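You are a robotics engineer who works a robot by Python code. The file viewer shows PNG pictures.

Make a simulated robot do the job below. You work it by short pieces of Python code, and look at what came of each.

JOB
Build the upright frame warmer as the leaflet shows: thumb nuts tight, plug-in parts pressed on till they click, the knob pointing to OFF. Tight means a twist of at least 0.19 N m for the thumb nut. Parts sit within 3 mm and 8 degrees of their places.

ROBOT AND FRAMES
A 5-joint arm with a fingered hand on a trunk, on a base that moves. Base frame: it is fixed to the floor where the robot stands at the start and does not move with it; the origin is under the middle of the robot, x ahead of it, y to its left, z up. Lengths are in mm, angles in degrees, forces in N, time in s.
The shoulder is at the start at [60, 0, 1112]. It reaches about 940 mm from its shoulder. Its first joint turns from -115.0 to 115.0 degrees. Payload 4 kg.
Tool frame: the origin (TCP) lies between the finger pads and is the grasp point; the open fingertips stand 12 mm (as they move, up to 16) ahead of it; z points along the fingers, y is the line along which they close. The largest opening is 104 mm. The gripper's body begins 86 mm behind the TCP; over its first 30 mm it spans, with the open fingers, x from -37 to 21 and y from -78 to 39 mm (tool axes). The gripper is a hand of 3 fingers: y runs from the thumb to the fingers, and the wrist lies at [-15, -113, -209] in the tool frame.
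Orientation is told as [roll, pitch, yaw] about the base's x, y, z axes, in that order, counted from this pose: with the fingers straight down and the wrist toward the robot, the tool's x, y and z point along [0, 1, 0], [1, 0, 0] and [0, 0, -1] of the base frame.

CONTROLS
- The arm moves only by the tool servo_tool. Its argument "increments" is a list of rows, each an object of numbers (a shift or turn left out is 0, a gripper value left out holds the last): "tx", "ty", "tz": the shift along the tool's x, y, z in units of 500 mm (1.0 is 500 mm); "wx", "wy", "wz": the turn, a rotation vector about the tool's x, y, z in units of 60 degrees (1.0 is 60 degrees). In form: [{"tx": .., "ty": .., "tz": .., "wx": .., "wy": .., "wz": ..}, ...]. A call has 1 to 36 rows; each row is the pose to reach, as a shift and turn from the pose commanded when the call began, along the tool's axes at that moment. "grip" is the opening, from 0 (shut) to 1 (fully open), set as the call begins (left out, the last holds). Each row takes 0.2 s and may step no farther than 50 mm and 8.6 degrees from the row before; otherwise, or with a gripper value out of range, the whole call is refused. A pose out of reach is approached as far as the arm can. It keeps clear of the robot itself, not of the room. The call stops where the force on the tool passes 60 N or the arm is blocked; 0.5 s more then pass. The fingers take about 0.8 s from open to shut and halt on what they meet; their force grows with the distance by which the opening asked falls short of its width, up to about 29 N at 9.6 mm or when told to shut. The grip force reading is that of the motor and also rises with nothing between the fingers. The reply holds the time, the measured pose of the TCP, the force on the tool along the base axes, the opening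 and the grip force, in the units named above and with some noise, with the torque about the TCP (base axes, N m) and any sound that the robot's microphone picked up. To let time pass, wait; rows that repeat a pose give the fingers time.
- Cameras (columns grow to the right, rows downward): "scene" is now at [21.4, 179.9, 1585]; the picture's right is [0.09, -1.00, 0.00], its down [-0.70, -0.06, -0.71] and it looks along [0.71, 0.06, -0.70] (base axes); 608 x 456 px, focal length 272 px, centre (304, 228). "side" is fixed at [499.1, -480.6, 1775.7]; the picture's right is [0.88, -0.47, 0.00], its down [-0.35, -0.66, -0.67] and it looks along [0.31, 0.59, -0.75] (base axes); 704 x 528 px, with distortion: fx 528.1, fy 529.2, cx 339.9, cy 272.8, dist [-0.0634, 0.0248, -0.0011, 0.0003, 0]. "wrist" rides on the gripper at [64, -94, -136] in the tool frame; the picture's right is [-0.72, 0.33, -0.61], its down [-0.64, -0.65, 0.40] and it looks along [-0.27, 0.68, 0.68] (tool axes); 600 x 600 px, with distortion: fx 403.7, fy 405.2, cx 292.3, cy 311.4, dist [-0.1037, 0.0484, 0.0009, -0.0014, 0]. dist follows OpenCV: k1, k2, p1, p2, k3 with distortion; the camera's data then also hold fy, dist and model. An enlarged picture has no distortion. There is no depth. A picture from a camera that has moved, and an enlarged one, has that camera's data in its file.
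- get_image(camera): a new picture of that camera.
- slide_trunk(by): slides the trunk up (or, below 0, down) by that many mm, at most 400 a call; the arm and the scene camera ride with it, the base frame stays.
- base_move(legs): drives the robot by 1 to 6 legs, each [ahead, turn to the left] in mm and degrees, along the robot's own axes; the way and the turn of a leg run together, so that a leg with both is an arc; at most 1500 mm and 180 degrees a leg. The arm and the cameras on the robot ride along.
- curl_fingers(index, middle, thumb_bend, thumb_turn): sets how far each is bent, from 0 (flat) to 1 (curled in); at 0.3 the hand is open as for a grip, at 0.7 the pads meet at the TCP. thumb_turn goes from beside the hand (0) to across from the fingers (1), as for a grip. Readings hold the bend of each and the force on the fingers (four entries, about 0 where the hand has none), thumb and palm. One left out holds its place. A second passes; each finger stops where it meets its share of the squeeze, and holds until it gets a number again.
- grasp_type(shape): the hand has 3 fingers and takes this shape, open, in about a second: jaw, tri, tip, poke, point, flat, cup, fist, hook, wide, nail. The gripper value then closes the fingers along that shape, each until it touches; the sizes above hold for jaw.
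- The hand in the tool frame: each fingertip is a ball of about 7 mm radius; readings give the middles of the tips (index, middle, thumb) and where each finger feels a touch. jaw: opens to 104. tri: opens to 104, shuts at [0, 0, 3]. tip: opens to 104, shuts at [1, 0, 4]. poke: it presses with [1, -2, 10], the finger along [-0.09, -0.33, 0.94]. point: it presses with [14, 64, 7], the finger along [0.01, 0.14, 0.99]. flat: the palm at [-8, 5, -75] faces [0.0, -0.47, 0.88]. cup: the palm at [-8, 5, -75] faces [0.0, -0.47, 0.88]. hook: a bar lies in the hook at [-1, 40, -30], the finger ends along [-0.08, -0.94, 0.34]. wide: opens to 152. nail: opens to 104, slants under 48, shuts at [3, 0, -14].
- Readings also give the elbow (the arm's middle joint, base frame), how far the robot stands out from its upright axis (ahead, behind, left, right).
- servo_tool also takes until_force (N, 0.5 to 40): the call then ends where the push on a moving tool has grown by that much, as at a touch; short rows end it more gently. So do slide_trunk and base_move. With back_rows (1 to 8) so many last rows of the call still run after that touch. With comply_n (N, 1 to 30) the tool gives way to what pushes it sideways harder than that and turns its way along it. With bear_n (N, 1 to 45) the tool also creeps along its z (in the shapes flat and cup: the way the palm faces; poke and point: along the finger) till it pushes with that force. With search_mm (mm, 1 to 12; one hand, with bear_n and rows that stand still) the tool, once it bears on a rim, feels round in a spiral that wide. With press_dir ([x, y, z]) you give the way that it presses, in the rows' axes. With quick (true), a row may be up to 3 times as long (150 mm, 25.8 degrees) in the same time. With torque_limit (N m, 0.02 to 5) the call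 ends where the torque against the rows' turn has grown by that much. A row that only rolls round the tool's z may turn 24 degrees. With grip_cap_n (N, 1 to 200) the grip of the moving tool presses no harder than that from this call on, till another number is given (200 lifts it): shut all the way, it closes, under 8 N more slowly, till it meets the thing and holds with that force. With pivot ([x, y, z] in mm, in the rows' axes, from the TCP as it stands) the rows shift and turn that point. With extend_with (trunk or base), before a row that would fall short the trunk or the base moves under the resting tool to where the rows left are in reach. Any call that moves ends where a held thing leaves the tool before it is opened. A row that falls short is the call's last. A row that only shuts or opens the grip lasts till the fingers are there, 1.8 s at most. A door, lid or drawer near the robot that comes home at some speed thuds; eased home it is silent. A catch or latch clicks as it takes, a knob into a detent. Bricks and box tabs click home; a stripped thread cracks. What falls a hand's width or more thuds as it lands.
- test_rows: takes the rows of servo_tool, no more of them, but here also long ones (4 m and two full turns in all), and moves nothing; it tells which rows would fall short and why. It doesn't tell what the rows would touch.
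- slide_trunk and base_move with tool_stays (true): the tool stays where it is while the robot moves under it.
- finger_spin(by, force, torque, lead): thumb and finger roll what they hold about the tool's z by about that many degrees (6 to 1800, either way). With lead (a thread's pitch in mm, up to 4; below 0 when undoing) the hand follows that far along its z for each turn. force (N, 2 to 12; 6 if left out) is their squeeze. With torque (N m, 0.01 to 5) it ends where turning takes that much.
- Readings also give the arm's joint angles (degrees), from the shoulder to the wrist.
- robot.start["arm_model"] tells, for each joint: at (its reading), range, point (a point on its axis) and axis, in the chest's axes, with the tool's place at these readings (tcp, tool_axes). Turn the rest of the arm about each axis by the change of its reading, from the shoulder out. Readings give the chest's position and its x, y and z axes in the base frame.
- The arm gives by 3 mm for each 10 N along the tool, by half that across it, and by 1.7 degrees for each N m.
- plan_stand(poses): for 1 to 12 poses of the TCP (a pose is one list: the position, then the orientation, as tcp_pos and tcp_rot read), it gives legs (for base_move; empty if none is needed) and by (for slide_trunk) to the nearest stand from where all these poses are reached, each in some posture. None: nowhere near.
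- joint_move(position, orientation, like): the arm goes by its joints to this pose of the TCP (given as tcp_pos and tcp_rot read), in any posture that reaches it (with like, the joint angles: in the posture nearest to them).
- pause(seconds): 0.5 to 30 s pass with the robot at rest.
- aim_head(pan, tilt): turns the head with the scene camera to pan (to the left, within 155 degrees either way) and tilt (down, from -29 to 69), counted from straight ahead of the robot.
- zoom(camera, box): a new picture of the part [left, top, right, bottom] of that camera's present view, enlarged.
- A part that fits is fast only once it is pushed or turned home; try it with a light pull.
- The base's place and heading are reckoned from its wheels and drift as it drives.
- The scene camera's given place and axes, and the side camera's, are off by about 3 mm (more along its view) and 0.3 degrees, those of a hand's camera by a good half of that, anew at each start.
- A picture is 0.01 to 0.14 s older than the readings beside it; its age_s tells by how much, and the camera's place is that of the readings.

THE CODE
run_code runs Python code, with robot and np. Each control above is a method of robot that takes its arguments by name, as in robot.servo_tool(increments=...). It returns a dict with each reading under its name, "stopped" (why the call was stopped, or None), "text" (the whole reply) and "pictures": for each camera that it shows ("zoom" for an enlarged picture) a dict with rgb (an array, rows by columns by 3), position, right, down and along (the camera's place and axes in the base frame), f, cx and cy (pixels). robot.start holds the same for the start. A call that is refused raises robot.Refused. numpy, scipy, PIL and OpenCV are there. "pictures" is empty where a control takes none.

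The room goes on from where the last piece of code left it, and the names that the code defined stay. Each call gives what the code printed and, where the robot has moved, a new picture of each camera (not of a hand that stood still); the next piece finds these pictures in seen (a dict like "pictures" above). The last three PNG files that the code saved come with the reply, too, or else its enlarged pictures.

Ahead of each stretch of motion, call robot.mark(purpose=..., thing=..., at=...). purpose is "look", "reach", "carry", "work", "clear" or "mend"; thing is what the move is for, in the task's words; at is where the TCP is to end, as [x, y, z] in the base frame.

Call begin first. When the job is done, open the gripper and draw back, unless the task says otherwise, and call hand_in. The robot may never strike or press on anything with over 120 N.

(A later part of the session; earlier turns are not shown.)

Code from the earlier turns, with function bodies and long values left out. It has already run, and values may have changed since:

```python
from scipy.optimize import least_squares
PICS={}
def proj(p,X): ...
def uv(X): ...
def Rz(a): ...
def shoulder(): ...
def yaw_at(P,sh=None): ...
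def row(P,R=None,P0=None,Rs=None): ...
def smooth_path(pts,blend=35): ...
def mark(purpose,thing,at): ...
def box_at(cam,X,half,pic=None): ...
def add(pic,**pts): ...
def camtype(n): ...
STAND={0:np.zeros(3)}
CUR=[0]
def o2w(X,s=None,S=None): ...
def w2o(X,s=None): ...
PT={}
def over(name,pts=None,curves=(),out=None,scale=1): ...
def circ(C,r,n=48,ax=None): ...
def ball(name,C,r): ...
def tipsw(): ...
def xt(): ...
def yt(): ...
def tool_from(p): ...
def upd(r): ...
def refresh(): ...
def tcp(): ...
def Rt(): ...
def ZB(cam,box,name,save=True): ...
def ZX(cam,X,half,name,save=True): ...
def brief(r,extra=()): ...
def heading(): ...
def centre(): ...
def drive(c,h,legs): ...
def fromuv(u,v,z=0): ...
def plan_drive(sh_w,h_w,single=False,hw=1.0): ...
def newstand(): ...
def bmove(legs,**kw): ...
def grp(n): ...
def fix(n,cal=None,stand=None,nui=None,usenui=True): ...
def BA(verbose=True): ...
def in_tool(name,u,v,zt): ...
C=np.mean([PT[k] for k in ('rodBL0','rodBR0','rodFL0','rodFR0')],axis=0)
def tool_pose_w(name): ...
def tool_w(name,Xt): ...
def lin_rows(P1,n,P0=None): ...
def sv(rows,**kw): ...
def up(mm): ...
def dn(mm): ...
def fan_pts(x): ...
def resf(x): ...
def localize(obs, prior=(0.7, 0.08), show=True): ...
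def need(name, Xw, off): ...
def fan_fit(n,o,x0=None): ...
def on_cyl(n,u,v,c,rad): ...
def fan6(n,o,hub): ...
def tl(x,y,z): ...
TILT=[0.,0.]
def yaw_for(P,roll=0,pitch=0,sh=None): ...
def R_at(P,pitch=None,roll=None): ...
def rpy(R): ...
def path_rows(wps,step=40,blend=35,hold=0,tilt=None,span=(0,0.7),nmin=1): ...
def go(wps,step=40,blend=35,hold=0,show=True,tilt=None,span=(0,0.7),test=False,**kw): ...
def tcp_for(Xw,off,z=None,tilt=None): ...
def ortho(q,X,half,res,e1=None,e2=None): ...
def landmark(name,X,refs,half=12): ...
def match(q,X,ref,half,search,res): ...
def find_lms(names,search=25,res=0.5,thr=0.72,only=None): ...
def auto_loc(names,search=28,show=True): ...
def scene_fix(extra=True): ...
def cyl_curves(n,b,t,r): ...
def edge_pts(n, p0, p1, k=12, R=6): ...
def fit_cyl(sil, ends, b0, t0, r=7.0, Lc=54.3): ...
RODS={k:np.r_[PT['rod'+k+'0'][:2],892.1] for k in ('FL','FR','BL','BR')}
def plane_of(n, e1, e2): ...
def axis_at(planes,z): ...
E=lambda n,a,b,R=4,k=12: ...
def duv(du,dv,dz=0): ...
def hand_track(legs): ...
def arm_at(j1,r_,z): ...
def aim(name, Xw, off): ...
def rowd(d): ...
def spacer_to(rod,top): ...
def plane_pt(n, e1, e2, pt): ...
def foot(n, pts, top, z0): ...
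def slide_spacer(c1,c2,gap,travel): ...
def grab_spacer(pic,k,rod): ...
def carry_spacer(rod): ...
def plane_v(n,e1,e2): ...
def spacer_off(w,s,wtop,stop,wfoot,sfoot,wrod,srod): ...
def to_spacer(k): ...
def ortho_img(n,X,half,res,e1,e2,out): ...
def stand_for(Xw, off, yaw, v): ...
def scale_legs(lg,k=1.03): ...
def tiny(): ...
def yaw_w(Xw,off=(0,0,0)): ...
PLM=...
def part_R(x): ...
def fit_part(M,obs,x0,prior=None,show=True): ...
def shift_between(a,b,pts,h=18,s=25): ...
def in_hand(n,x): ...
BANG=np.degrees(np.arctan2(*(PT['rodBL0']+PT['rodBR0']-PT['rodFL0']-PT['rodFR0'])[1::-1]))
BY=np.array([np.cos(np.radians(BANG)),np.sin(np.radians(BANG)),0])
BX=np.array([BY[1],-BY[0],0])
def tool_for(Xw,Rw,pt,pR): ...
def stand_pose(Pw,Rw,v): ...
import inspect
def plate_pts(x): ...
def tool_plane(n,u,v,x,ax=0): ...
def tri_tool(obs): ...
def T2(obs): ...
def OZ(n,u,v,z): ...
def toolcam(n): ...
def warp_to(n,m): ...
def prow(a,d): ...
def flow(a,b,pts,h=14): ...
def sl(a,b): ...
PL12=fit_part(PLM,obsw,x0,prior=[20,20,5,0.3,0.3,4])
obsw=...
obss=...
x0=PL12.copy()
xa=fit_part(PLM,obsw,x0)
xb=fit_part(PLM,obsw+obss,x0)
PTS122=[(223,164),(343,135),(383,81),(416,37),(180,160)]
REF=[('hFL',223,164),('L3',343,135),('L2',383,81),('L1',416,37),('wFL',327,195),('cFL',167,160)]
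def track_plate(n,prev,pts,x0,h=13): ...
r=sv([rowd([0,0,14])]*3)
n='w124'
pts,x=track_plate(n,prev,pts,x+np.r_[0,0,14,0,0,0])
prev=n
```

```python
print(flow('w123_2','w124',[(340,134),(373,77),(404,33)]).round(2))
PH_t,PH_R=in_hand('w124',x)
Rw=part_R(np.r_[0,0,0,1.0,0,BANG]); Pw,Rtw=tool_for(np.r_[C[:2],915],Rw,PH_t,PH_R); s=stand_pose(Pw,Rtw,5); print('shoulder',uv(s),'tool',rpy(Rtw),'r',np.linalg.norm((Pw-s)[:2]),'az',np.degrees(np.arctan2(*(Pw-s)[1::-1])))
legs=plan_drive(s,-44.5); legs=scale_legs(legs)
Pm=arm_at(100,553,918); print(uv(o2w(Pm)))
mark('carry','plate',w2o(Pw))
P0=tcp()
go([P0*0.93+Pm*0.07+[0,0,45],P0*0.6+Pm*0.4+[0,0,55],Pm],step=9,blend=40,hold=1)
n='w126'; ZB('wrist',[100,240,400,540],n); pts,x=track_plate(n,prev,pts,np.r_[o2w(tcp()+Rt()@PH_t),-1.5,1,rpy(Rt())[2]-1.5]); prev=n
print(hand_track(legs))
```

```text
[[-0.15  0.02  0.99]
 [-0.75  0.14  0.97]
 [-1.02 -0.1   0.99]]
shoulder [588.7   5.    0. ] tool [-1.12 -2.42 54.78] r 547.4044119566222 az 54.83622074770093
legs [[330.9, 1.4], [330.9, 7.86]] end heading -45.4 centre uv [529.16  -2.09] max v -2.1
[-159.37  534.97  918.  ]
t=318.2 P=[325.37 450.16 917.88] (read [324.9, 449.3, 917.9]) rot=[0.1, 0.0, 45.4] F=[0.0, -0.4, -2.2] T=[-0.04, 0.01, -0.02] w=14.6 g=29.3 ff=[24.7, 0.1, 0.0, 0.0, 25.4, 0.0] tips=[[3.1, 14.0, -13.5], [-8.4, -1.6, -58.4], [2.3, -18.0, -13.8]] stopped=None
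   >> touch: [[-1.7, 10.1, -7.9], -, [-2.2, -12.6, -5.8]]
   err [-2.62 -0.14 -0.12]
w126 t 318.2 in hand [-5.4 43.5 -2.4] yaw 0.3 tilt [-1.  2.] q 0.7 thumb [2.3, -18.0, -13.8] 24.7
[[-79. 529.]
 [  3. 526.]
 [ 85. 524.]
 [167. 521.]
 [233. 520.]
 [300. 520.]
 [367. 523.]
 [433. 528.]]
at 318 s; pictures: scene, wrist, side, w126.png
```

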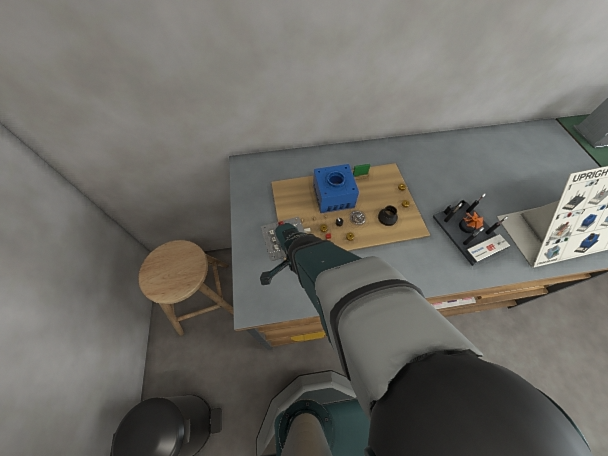

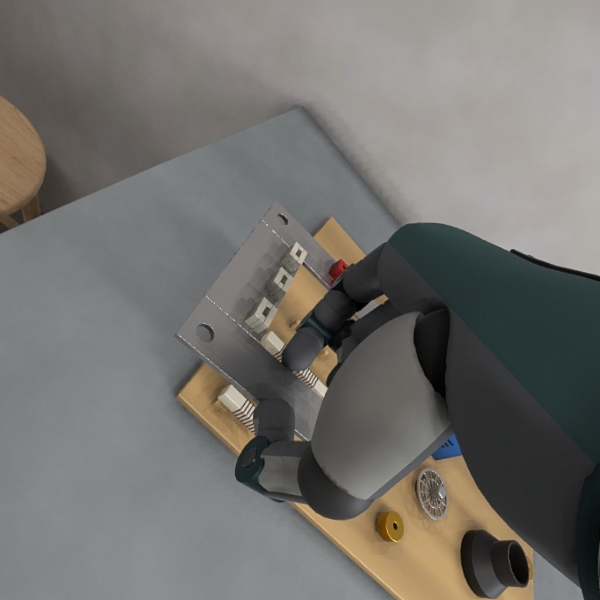

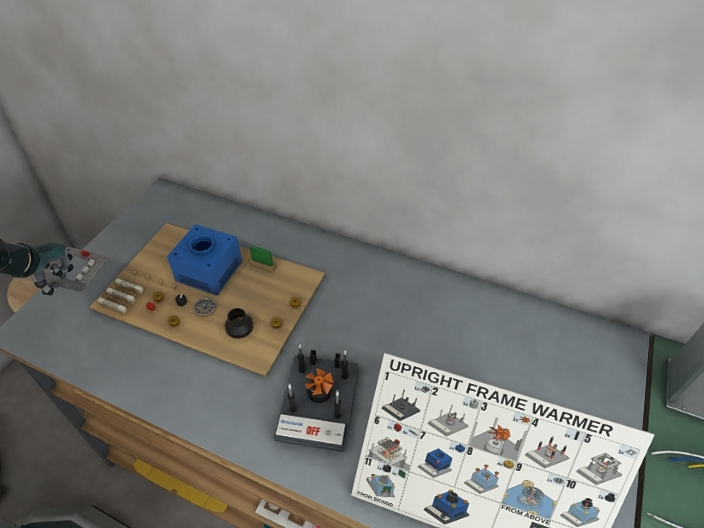

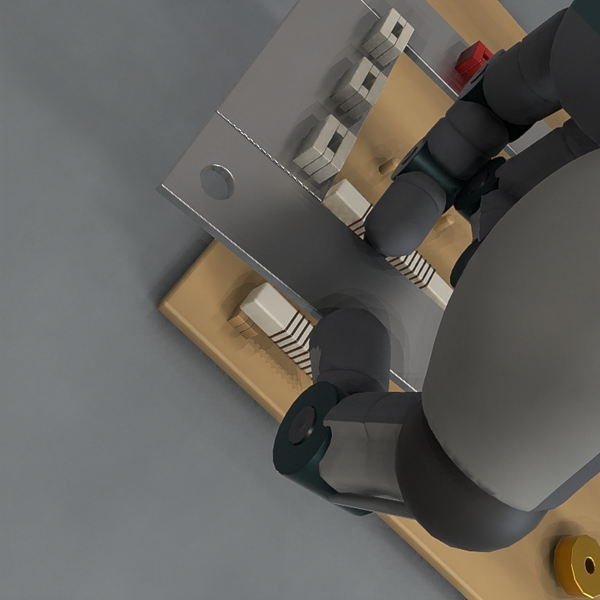

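```python
s=stand_for(np.r_[C[:2],915],[-5.4,43.5,0],52.3,5); print(uv(s))
legs=scale_legs(plan_drive(s,-46.3)); print(hand_track(legs))
bmove(legs); scene_fix()
n='w127'; ZB('wrist',[100,240,400,540],n,False); ZB('wrist',[100,150,420,470],'w128'); ZX('side',np.r_[C[:2],890],58.7,'s128')
print(flow('w126','w127',[(336,135),(367,78),(396,28)]).round(2))
```

```text
[578.91   5.     0.  ]
legs [[325.7, 2.71], [325.7, 4.75]] end heading -47.2 centre uv [519.04  -0.21] max v -0.2
[[-83. 529.]
 [ -6. 527.]
 [ 71. 525.]
 [149. 524.]
 [222. 524.]
 [294. 526.]
 [367. 529.]
 [440. 533.]]
t=322.4 P=[686.98 -18.91 917.66] (read [687.8, -18.3, 917.7]) rot=[0.2, 0.0, 52.1] F=[-0.4, -0.3, -1.9] T=[-0.06, 0.02, -0.01] w=14.6 g=28.9 ff=[24.8, 0.0, 0.0, 0.0, 25.4, 0.1] tips=[[3.1, 14.0, -13.5], [-8.4, -1.6, -58.4], [2.3, -18.0, -13.8]] stopped=None joint angles=[-100.2, 29.2, 0.0, 114.3, 0.0, -0.5, 0.2] robot x, y, heading=[322.0, -426.2, -47.8]
   >> touch: [[-2.0, 10.3, -7.3], -, [-1.5, -13.2, -6.5]]
   shoulder uv [ 585.41    0.78 1110.98] heading -47.87353223066882
stand [2.6  6.2  1.08] n 15 res {'nut1': 0.2, 'nut2': 0.1, 'knob': 0.4, 'hFL': 0.1, 'hFR': 0.0, 'grille': 0.7, 'fuse': 0.5, 'nut4': 0.4, 'hBL': 0.5, 'bBL': 1.2, 'fholder': 0.4, 'bFR': 1.1, 'Brez': 1.5, 'OFF': 1.7}
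   shoulder uv [ 598.07    4.77 1110.98] heading -46.79
[[ 0.44 -0.08  0.96]
 [ 0.71 -0.07  0.97]
 [ 0.96  0.02  0.98]]
at 322 s; pictures: scene, wrist, side, w128.png, s128.png
```

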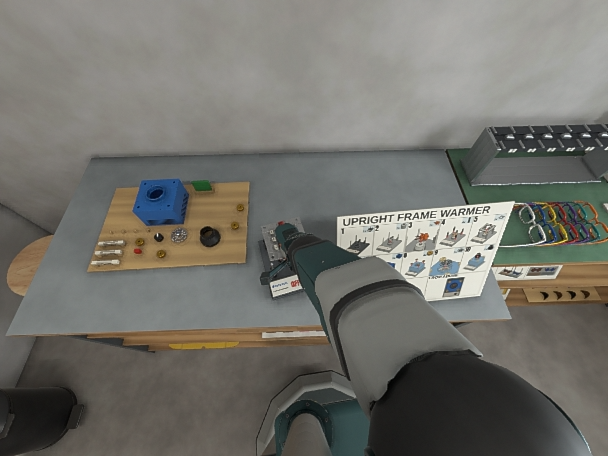

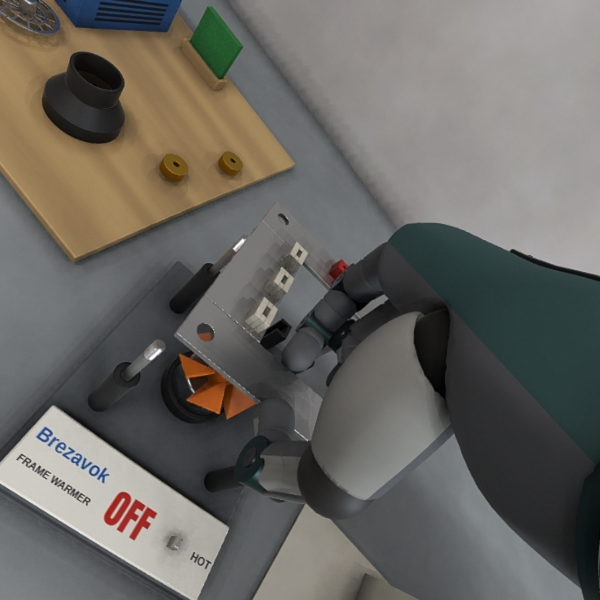

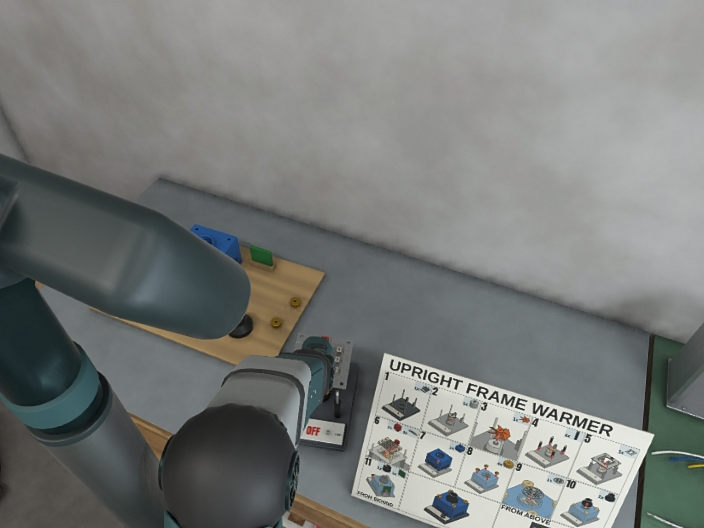

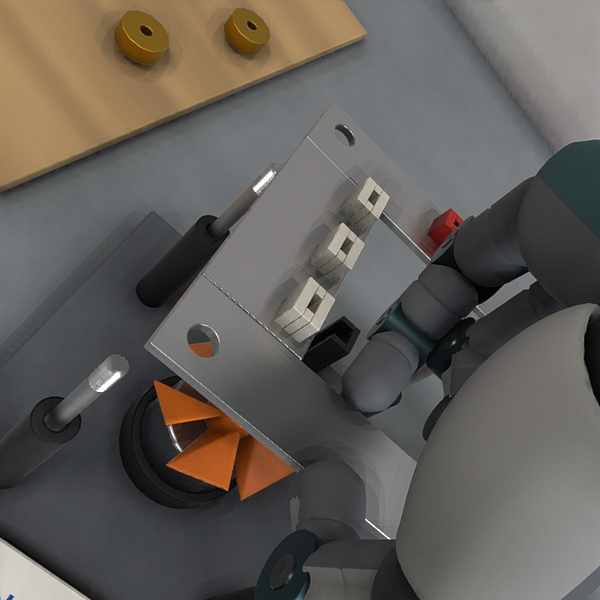

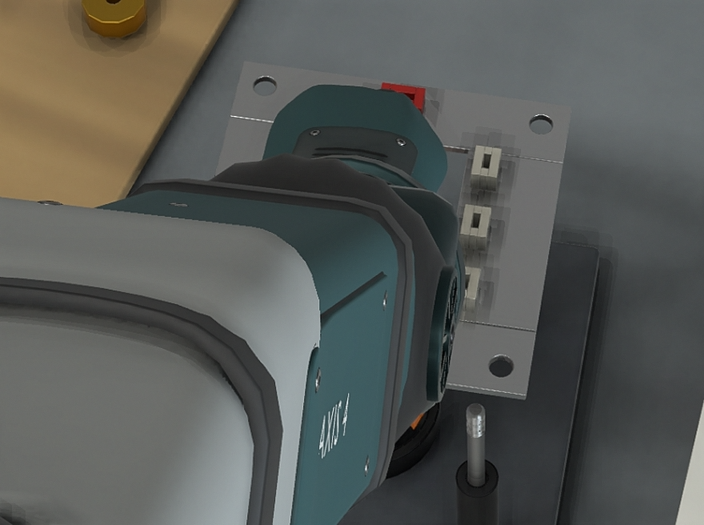

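```python
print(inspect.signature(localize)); print({k:np.round(v,1) for k,v in RODS.items()}); print([k for k in PT])
ZB('wrist',[120,300,240,420],'w129'); ZB('wrist',[205,180,325,300],'w130')
tips=[np.r_[RODS[k][:2],892.1] for k in RODS]
over('w129',tips,out='o1'); over('w130',tips,out='o2'); over('s128',tips,out='o3',scale=1.5)
```

```text
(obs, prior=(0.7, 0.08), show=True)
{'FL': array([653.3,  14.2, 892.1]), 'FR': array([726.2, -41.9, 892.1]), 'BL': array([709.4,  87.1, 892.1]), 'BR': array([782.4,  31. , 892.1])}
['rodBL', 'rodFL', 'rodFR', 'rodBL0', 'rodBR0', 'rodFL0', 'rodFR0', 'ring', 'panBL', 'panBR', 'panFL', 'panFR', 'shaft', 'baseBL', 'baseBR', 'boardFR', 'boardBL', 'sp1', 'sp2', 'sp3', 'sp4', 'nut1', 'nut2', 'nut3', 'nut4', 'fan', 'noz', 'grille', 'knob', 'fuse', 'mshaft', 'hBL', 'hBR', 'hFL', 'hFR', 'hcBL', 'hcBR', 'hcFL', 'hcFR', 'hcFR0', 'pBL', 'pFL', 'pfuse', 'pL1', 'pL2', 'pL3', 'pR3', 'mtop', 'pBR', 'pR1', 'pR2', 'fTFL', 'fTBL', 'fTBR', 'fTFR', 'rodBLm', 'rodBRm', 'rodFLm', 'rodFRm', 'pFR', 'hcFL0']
at 322 s; pictures: o1.png, o2.png, o3.png
```

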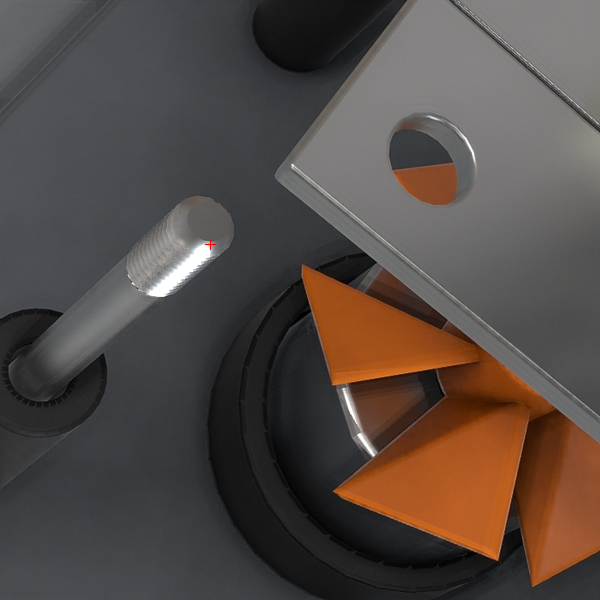

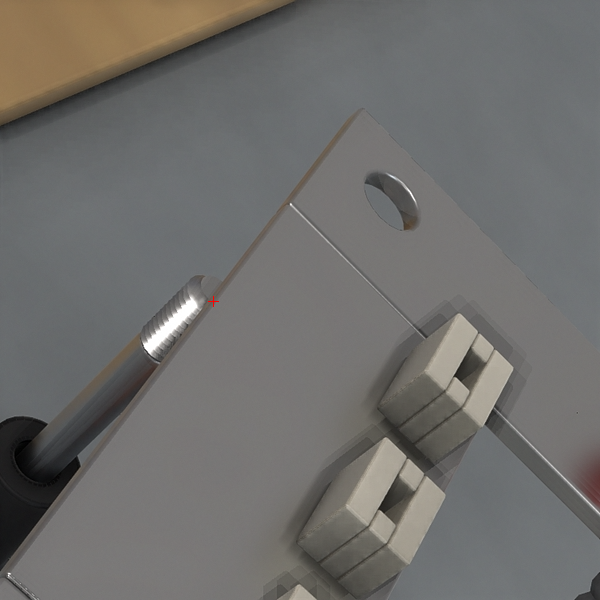

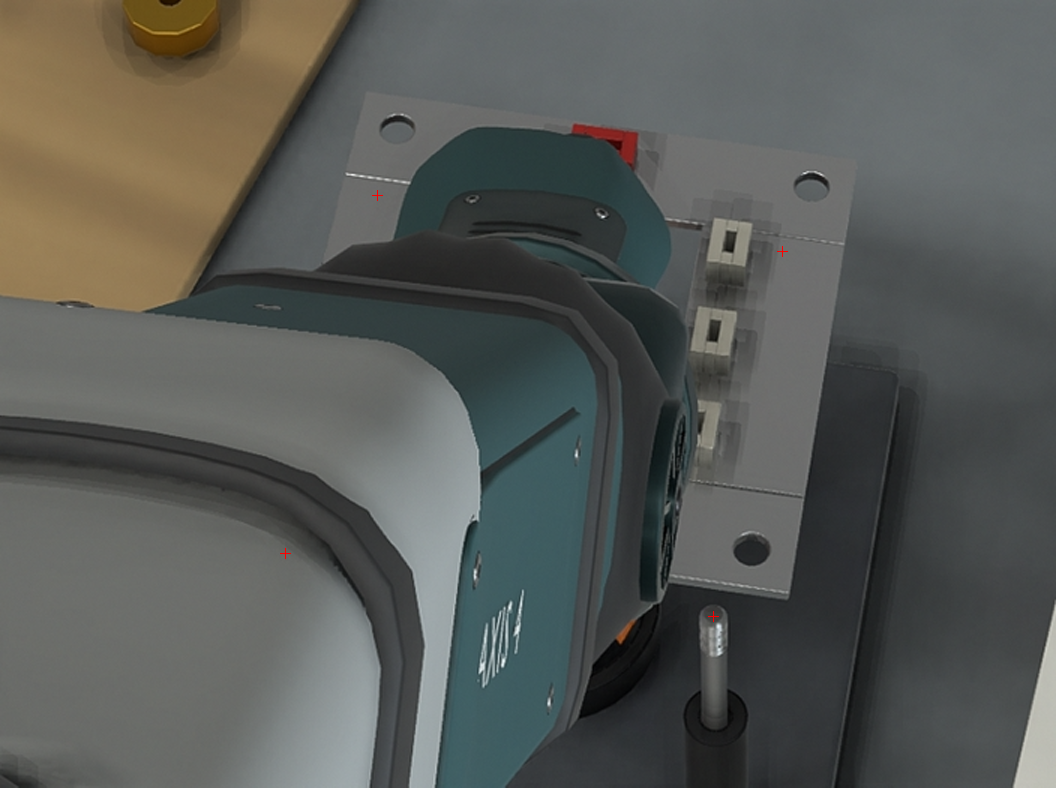

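```python
TIP={k:np.r_[RODS[k][:2],892.1] for k in RODS}
SP={k:np.r_[RODS[k][:2],847.0] for k in RODS}
localize([('w129',TIP['FL'],209,218),('w130',TIP['BL'],215,291),('w129',SP['FL'],44,371),('w130',SP['BL'],38,461),('w128','nut3',146,30),('w128','nut4',252,26)],prior=(2.0,0.15))
obsw=[('w129','hFL',434,159),('w129','cFL',291,165),('w130','hBL',392,201),('w130','cBL',364,108),('w130','L1',473,367),('w130','L2',403,489),('w128','L3',315,301),('w128','wFL',302,360),('w128','wBL',381,214)]
obss=[('s128','hBL',264.7,84.7),('s128','hBR',541,123.3),('s128','hFR',501,365.5),('s128','cBL',244.5,62),('s128','cBR',571.5,106.5),('s128','cFR',526,396),('s128','R1',487.5,159.5),('s128','R2',477,219)]
x0=np.r_[tool_w('w128',[-5.4,43.5,-3]),-1,1,53]
xw=fit_part(PLM,obsw,x0); xs=fit_part(PLM,obss,xw,prior=[20,20,1,10,10,10]); xb=fit_part(PLM,obsw+obss,xw)
print(in_hand('w128',xb),rpy(tool_pose_w('w128')[1]))
```

```text
pose error [ 0.34 -2.73 -0.74  0.15 -0.03  0.26] px [ 1.13  2.73 -1.1  -3.14  0.39 -1.57 -1.96  2.65  1.96 -1.18  1.17 -1.37]
part uv [438.7  575.75 922.32] tilt(back up, right down) [-1.64 -0.38] bearing 53.24 px [ 2.5 -0.  -1.8 -0.7  2.  -0.1 -1.8 -0.4 -0.2  0.1 -3.   8.1  0.9  0.7  3.1 -1.1  3.1 -4.1]
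part uv [438.7  575.33 922.24] tilt(back up, right down) [-1.97  1.66] bearing 53.38 px [ 0.4  0.8  0.7  0.6  0.4 -0.3 -0.8 -1.9  0.9 -0.9  0.4 -1.2 -1.   1.5 -1.2  1.2]
part uv [438.71 575.27 921.97] tilt(back up, right down) [-1.82  0.67] bearing 53.23 px [ 2.6  0.  -1.3 -1.6  1.7 -0.6 -1.4 -1.8 -0.5  1.9 -3.  10.   1.   1.5  2.5 -0.3  2.3 -3.5  1.   2.4  1.  -0.1 -0.1 -0.5 -0.1 -0.1  1.4 -1.8 -0.1 -1.6 -1.3
  1.3 -1.7  1.1]
(array([-5.64, 41.71, -4.82]), array([[-1.  , -0.01, -0.01],
       [-0.01,  1.  ,  0.03],
       [ 0.01,  0.03, -1.  ]])) [ 0.09 -0.13 53.6 ]
at 322 s; pictures: none, as the robot has not moved
```

```python
PH_t,PH_R=in_hand('w128',xb); PLP=xb
def plan_part(n,x,Xw,bear,tb,show=True):
    # odometry TCP and [roll,pitch] that bring the part (pose x seen in picture n) to Xw with that bearing and back-up tilt
    Pc,Rc=tool_pose_w(n); pt,pR=in_hand(n,x); s=PICS[n]['stand']
    Po,Ro=PICS[n]['tcp'],PICS[n]['Rt']; Sz=Rz(STAND[s][2]); dR=Rc@(Sz@Ro).T; dP=Pc-o2w(Po,s)
    def pose(q):
        Rw=dR@Sz@R_at(q[:3],pitch=q[4],roll=q[3]); return o2w(q[:3],s)+dP+Rw@pt, Rw@pR
    def res(q):
        X,R=pose(q); b=np.degrees(np.arctan2(R[1,1],R[0,1])); t=np.degrees(np.arcsin(R[2,1]))
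        return np.r_[X-Xw,b-bear,t-tb]
    q=least_squares(res,np.r_[Po,TILT]).x; X,R=pose(q)
    if show: print('tcp',q[:3].round(1),'shift',(q[:3]-Po).round(1),'roll,pitch',q[3:].round(2),'part right-down',-np.degrees(np.arcsin(R[2,0])).round(2))
    return q
q=plan_part('w128',xb,np.r_[C[:2],900.0],BANG,1.0)
mark('carry','plate',q[:3]-[0,0,51])
P0=tcp()
go([np.r_[q[:2],P0[2]-9],q[:3]],step=4.5,blend=5,tilt=list(q[3:]),span=(0,0.6),hold=3)
ZB('wrist',[140,270,260,390],'w131'); ZB('wrist',[225,180,345,300],'w132'); ZX('side',np.r_[C[:2],890],58.7,'s131')
```

```text
tcp [681.3 -12.8 893.8] shift [ -5.7   6.1 -23.9] roll,pitch [ 1.4  -2.82] part right-down 2.06
t=324.6 P=[681.15 -11.7  893.65] (read [681.3, -12.4, 894.5]) rot=[1.1, -3.0, 51.5] F=[0.3, -0.3, -2.0] T=[-0.05, 0.07, -0.01] w=14.5 g=28.9 ff=[24.6, 0.0, 0.1, 0.1, 25.0, 0.0] tips=[[3.1, 14.0, -13.5], [-8.4, -1.6, -58.4], [2.3, -18.0, -13.8]] stopped=None
   >> mean force: [-0.3, 0.25, -1.73]
   >> touch: [[-2.3, 9.8, -6.6], -, [-1.9, -12.7, -5.9]]
   err [-0.16  1.06 -0.13]
at 325 s; pictures: scene, wrist, side, w131.png, w132.png, s131.png
```

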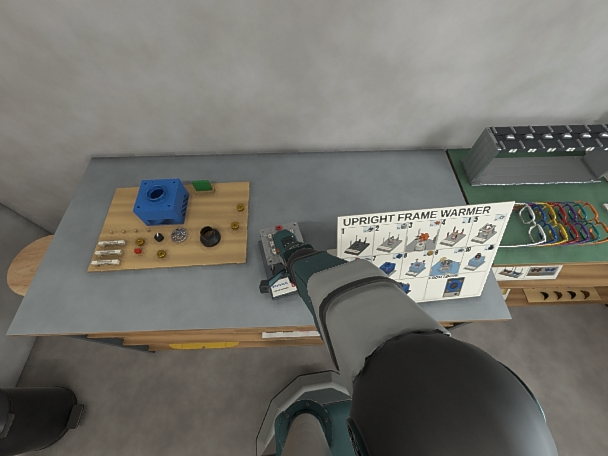

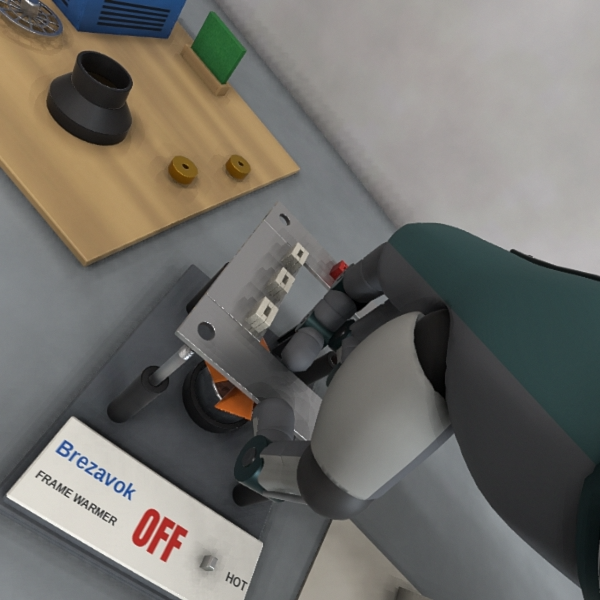

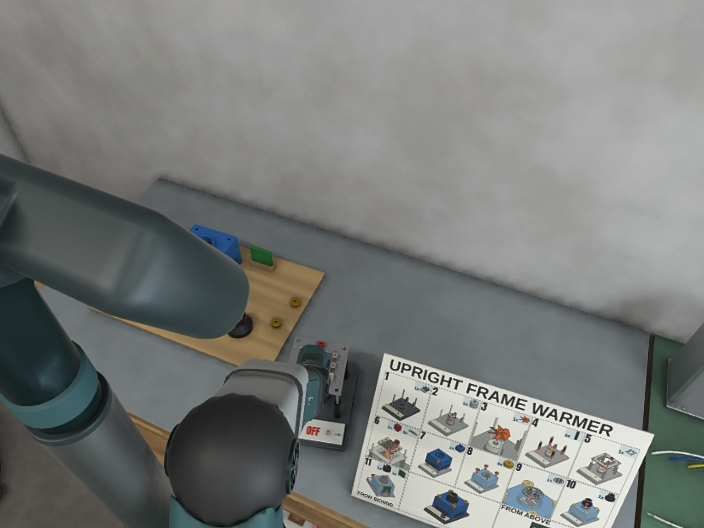

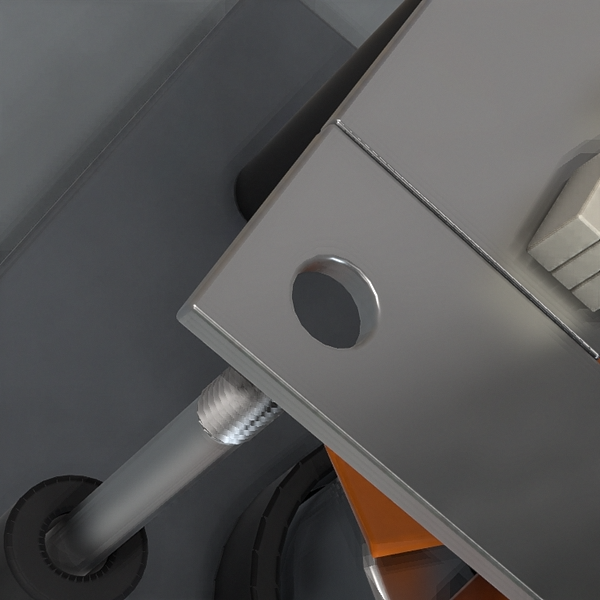

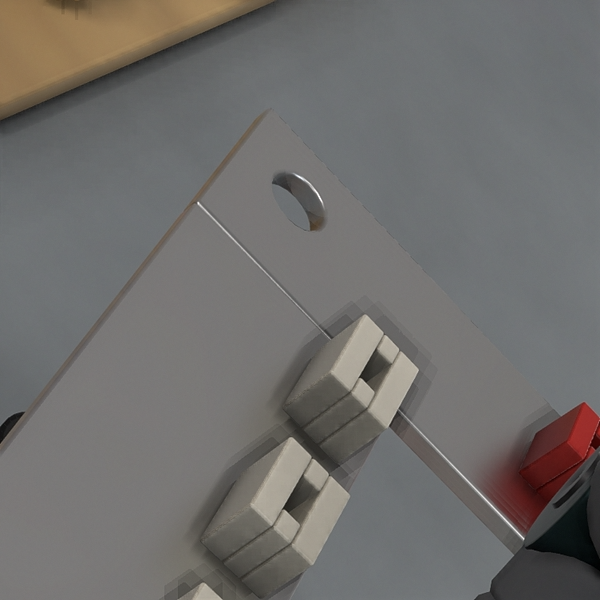

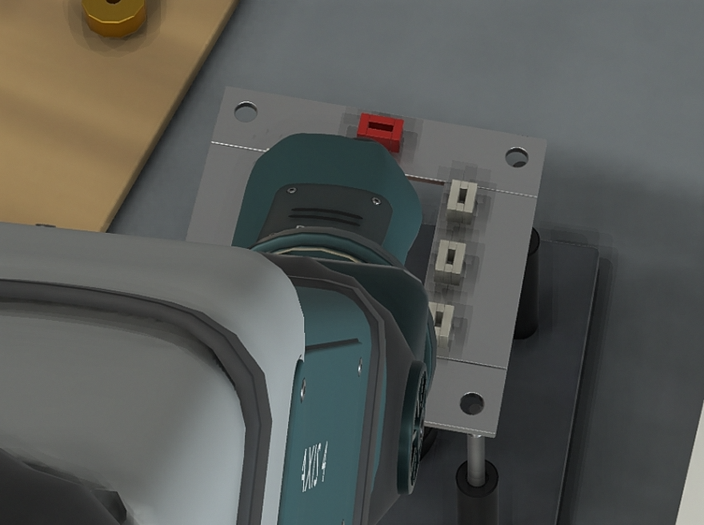

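```python
ZB('wrist',[100,150,420,470],'w133')
def z_on_axis(n,xy,u,v):
    zs=np.arange(840,900,0.1); P=np.c_[np.tile(xy,(len(zs),1)),zs]; d=np.linalg.norm(proj(fix(n),P)-[u,v],axis=1); return zs[d.argmin()],d.min()
print(z_on_axis('w129',RODS['FL'][:2],157,266))
obsw=[('w131','hFL',336,302),('w131','cFL',193,305),('w132','hBL',299.5,201),('w132','cBL',270.5,107),('w132','L1',378,369),('w132','L2',307,490)]
obss=[('s131','hBL',245.5,111),('s131','hBR',517,157),('s131','hFR',472,404),('s131','cBL',226.5,87),('s131','cBR',547,139),('s131','cFR',495,434.5),('s131','R1',462,194),('s131','R2',451,254.5),('s131','F',380,126)]
over('w131',None,[circ(np.r_[RODS['FL'][:2],z],r_) for z,r_ in ((847,6),(882.1,3),(892.1,2))],out='o1')
over('s131',[TIP[k] for k in TIP],[circ(np.r_[RODS['FR'][:2],847],6)],out='o3',scale=1.5)
```

```text
(np.float64(879.500000000009), np.float64(1.7920446017669431))
at 325 s; pictures: w133.png, o1.png, o3.png
```

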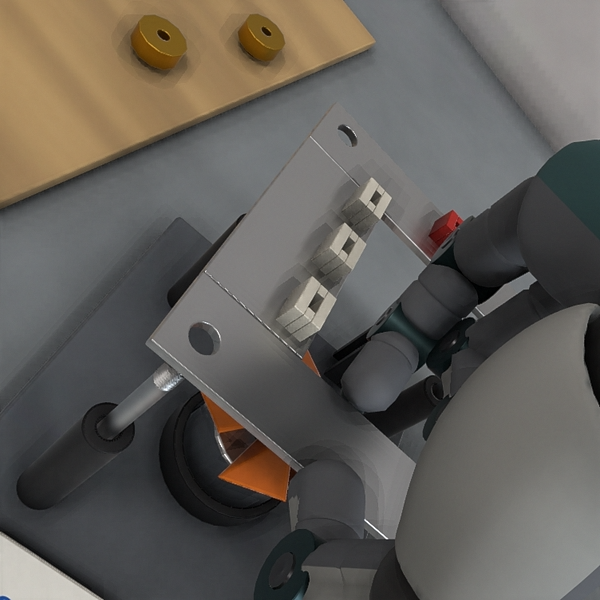

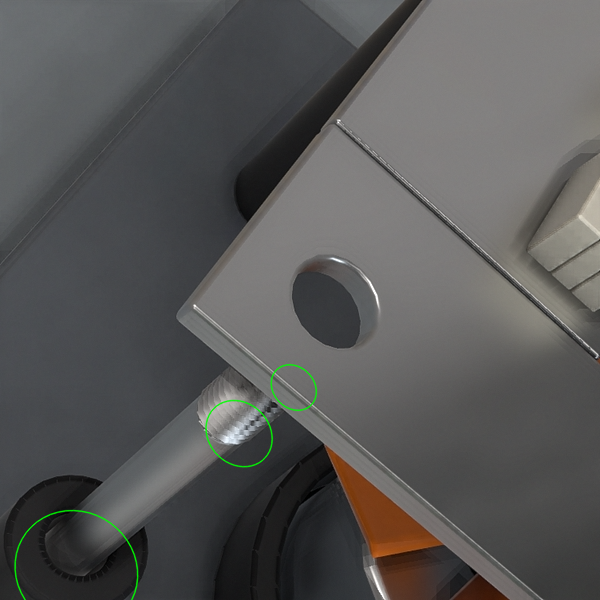

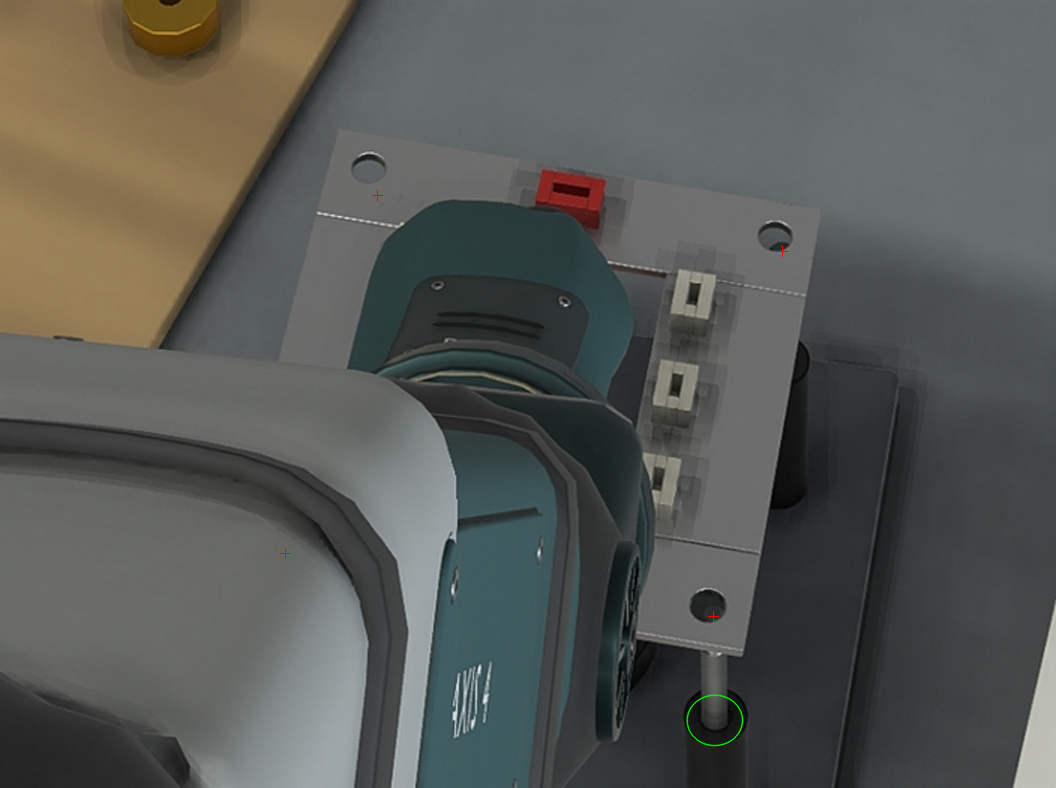

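```python
localize([('w131',SP['FL'],75,540),('w131',np.r_[RODS['FL'][:2],879.5],232,411),('w133','nut3',164.5,35),('w133','nut4',267.5,31),('w133',SP['BR'],438,386)],prior=(2.0,0.15))
xb2=fit_part(PLM,obsw+obss,np.r_[C[:2],900,1,2,BANG])
xs2=fit_part(PLM,obss,xb2,prior=[20,20,0.5,1,1,10])
def hole_err(x):
    R=part_R(x)
    for k in ('FL','FR','BL','BR'):
        d=x[:3]+R@np.array(PLM['h'+k],float)-TIP[k]; print(k,'right %.1f back %.1f gap %.1f'%(d@np.r_[BX[:2],0],d@np.r_[BY[:2],0],d[2]-2))
hole_err(xb2); hole_err(xs2); print(BX,BY)
```

```text
pose error [-0.46 -3.36 -0.63  0.12 -0.05  0.14] px [ 6.01 -0.17 -2.86  0.3  -0.5  -2.66 -0.99 -1.4  -0.4   3.83]
part uv [430.72 573.11 901.05] tilt(back up, right down) [0.72 1.87] bearing 52.17 px [ 4.4 -0.  -2.  -0.5  0.2 -1.  -1.7 -1.2  0.7 -1.2 -1.   6.7  1.9  2.4  1.8 -0.3 -0.6 -1.3  0.5  0.1  2.8 -0.7  0.  -1.3  0.5  1.6 -0.9  1.6  1.4  1.7]
part uv [430.44 573.22 901.04] tilt(back up, right down) [0.86 2.91] bearing 52.51 px [ 0.3  0.8  0.4 -0.4 -0.4 -1.  -1.3 -1.7  1.2 -0.7  0.4 -0.9 -0.1  1.5 -1.1  1.6  0.4  1. ]
FL right -1.0 back -0.9 gap 7.9
FR right -1.0 back -1.3 gap 4.9
BL right -0.5 back -0.9 gap 9.0
BR right -0.6 back -1.3 gap 6.0
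FL right -0.9 back -1.0 gap 8.6
FR right -1.0 back -0.8 gap 3.9
BL right -1.0 back -1.0 gap 10.0
BR right -1.1 back -0.8 gap 5.3
[ 0.79 -0.61  0.  ] [0.61 0.79 0.  ]
at 325 s; pictures: none, as the robot has not moved
```

```python
d=Rz(STAND[CUR[0]][2]).T@(BX*1.0+BY*1.0); d[2]=0
r=sv([rowd(d+[0,0,-1.2]),rowd(d+[0,0,-2.8]),rowd(d+[0,0,-4.3]),rowd(d+[0,0,-4.3]),rowd(d+[0,0,-4.3])],until_force=2.0)
ZB('wrist',[140,270,260,390],'w134'); ZB('wrist',[225,180,345,300],'w135',False); ZX('side',np.r_[C[:2],890],58.7,'s134',False)
over('s134',[TIP[k] for k in TIP],[circ(TIP[k],3) for k in TIP],out='o3',scale=2)
```

```text
t=326.1 P=[685.36 -11.73 892.15] (read [683.2, -12.8, 891.3]) rot=[1.5, -2.9, 51.1] F=[0.8, 0.4, -1.5] T=[-0.08, 0.05, 0.0] w=14.5 g=28.3 ff=[24.5, 0.1, 0.0, 0.0, 24.6, 0.1] tips=[[3.1, 14.0, -13.5], [-8.4, -1.6, -58.4], [3.5, -18.8, -14.0]] stopped=stopped in row 5: the force on the tool changed by as much as was asked; the commanded pose now lies on the row's line, as far along as the tool got
   >> mean force: [-0.08, 0.43, -0.1]
   >> touch: [[-1.1, 9.9, -6.8], -, [0.4, -12.5, -5.8]]
   >> stopped in row 5: the force on the tool changed by as much as was asked; the commanded pose now lies on the row's line, as far along as the tool got
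at 326 s; pictures: scene, wrist, side, w134.png, o3.png
```

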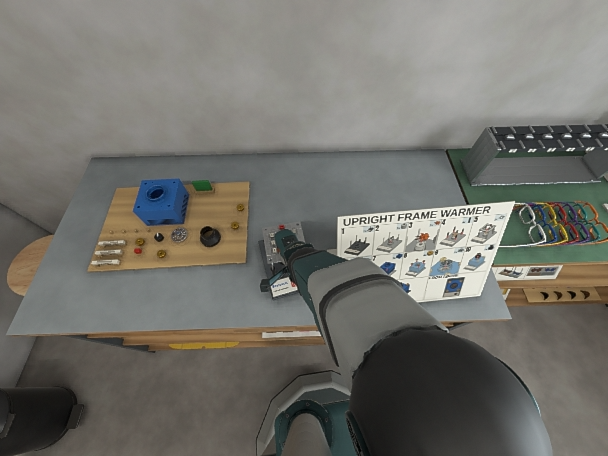

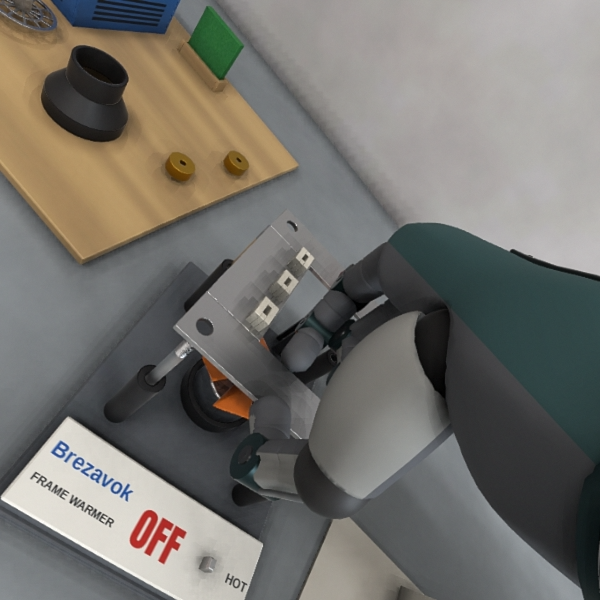

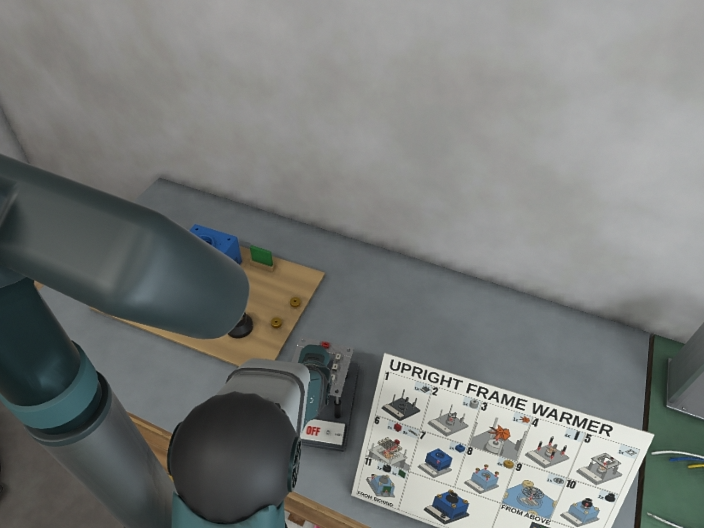

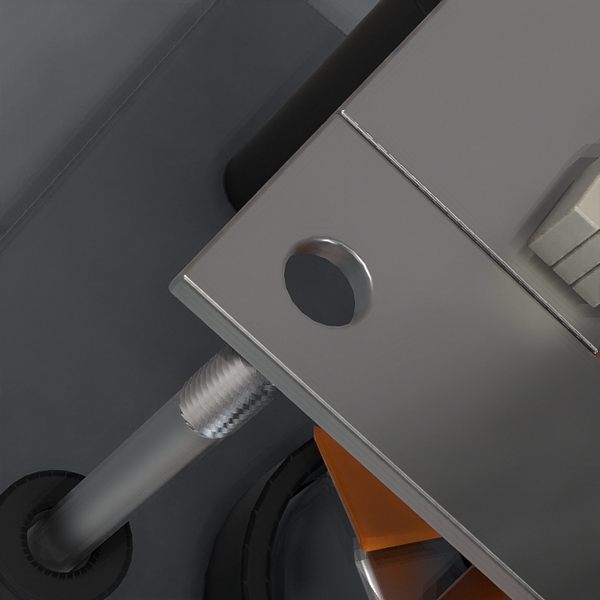

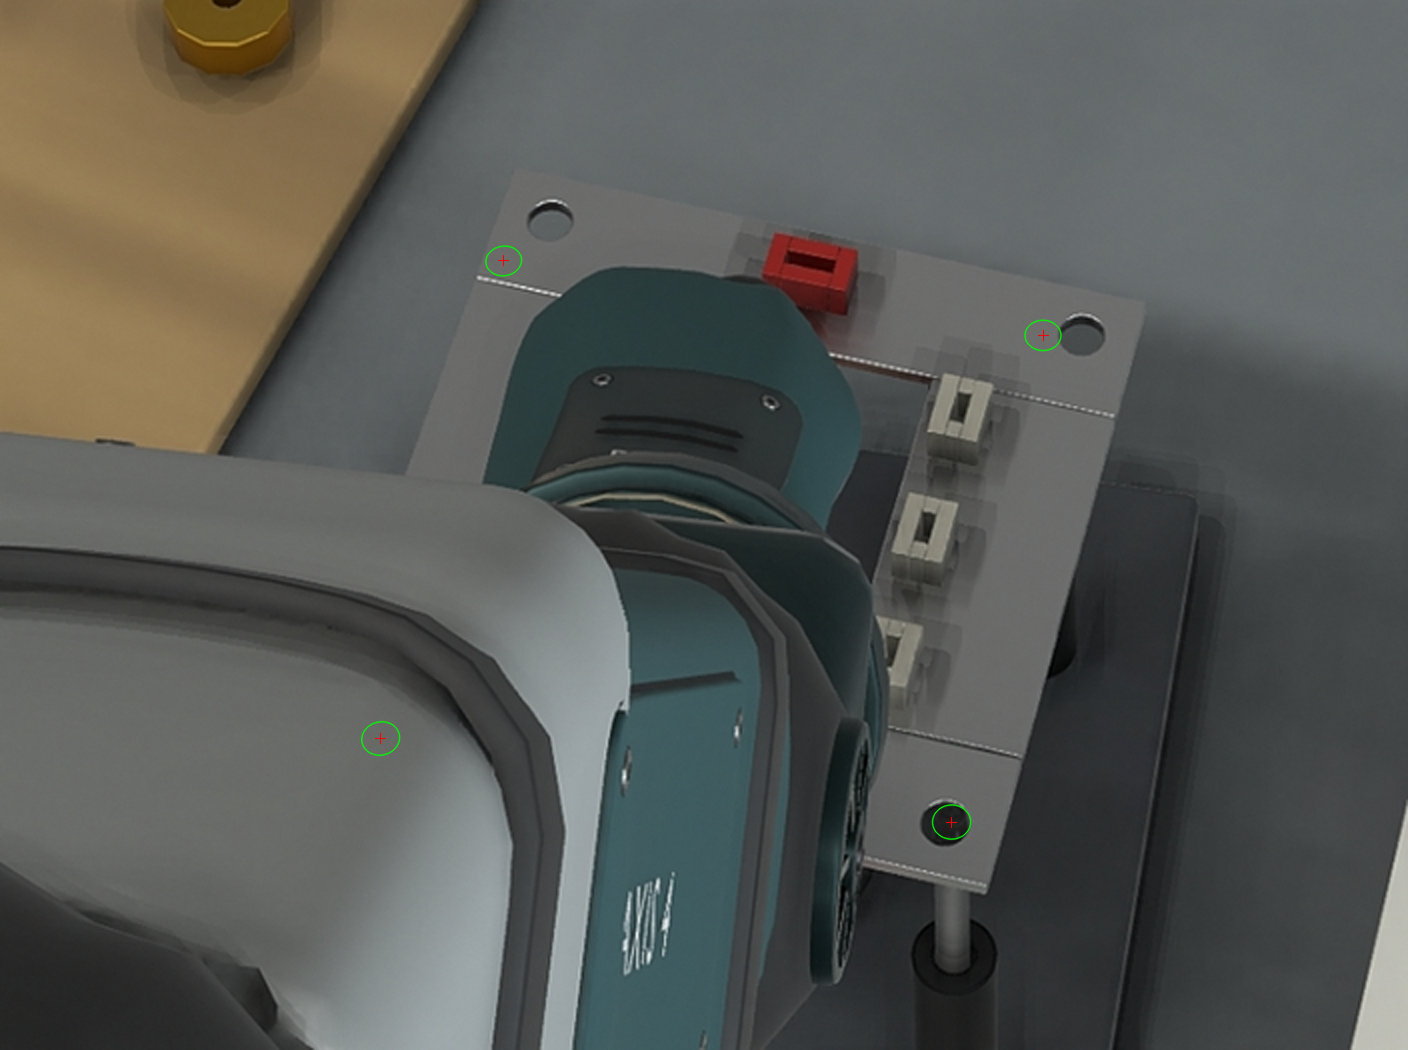

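```python
def plate_side(n,prev,obs,x0,h=12,zp=0.7,show=True):
    # follow the plate's marks in the side camera from the known pose x0
    f=flow(prev,n,[(u,v) for _,k,u,v in obs],h)
    new=[(n,k,u+a,v+b) for (_,k,u,v),(a,b,c) in zip(obs,f) if c>0.6]
    x=fit_part(PLM,new,x0,prior=[20,20,zp,1,1,10],show=False)
    if show: print(n,'t',PICS[n]['st']['time'],'uv',uv(x[:3]).round(1),x[3:].round(2),len(new))
    return new,x
so=[('s134','hBL',275,110),('s134','hBR',541,167),('s134','hFR',472,411),('s134','R1',481,203),('s134','R2',463,263),('s134','F',405,131)]
xs3=fit_part(PLM,so,xs2+np.r_[0,0,-3,0,0,-4],prior=[20,20,0.7,1,1,10]); hole_err(xs3); sprev='s134'
for i in range(3):
    r=upd(robot.pause(seconds=2.0)); print(r['mean force'],r['fingertips'][2],r['finger forces'])
    n='s135_%d'%i; ZX('side',np.r_[C[:2],890],58.7,n,False); so,xs3=plate_side(n,sprev,so,xs3); sprev=n
over(n,[TIP[k] for k in TIP],[circ(TIP[k],3) for k in TIP],out='o3',scale=1.5)
```

```text
part uv [434.45 576.15 898.04] tilt(back up, right down) [0.92 0.99] bearing 47.74 px [-0.1 -0.7  0.1  0.6  0.9 -0.2 -0.8  0.3 -0.3  0.1  0.2 -0. ]
FL right -0.0 back 4.9 gap 4.0
FR right -0.3 back -2.6 gap 2.4
BL right 7.5 back 4.5 gap 5.5
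BR right 7.2 back -2.9 gap 3.9
[0.06, -0.07, -1.13] [3.1, -17.9, -14.3] [25.0, 0.0, 0.1, 0.0, 25.1, 0.1]
s135_0 t 328.1 uv [433.9 576.  898.1] [ 0.99  0.57 48.54] 6
[-0.07, -0.17, -1.2] [3.1, -17.9, -14.3] [25.0, 0.0, 0.0, 0.0, 25.2, 0.1]
s135_1 t 330.1 uv [434.  575.9 898.1] [ 1.03  0.48 48.53] 6
[-0.5, -0.41, -1.81] [2.5, -18.3, -13.6] [26.3, 0.1, 0.0, 0.0, 27.4, 0.0]
s135_2 t 332.1 uv [432.5 575.6 898.1] [ 1.01  1.87 51.42] 6
at 332 s; pictures: scene, wrist, side, o3.png
```

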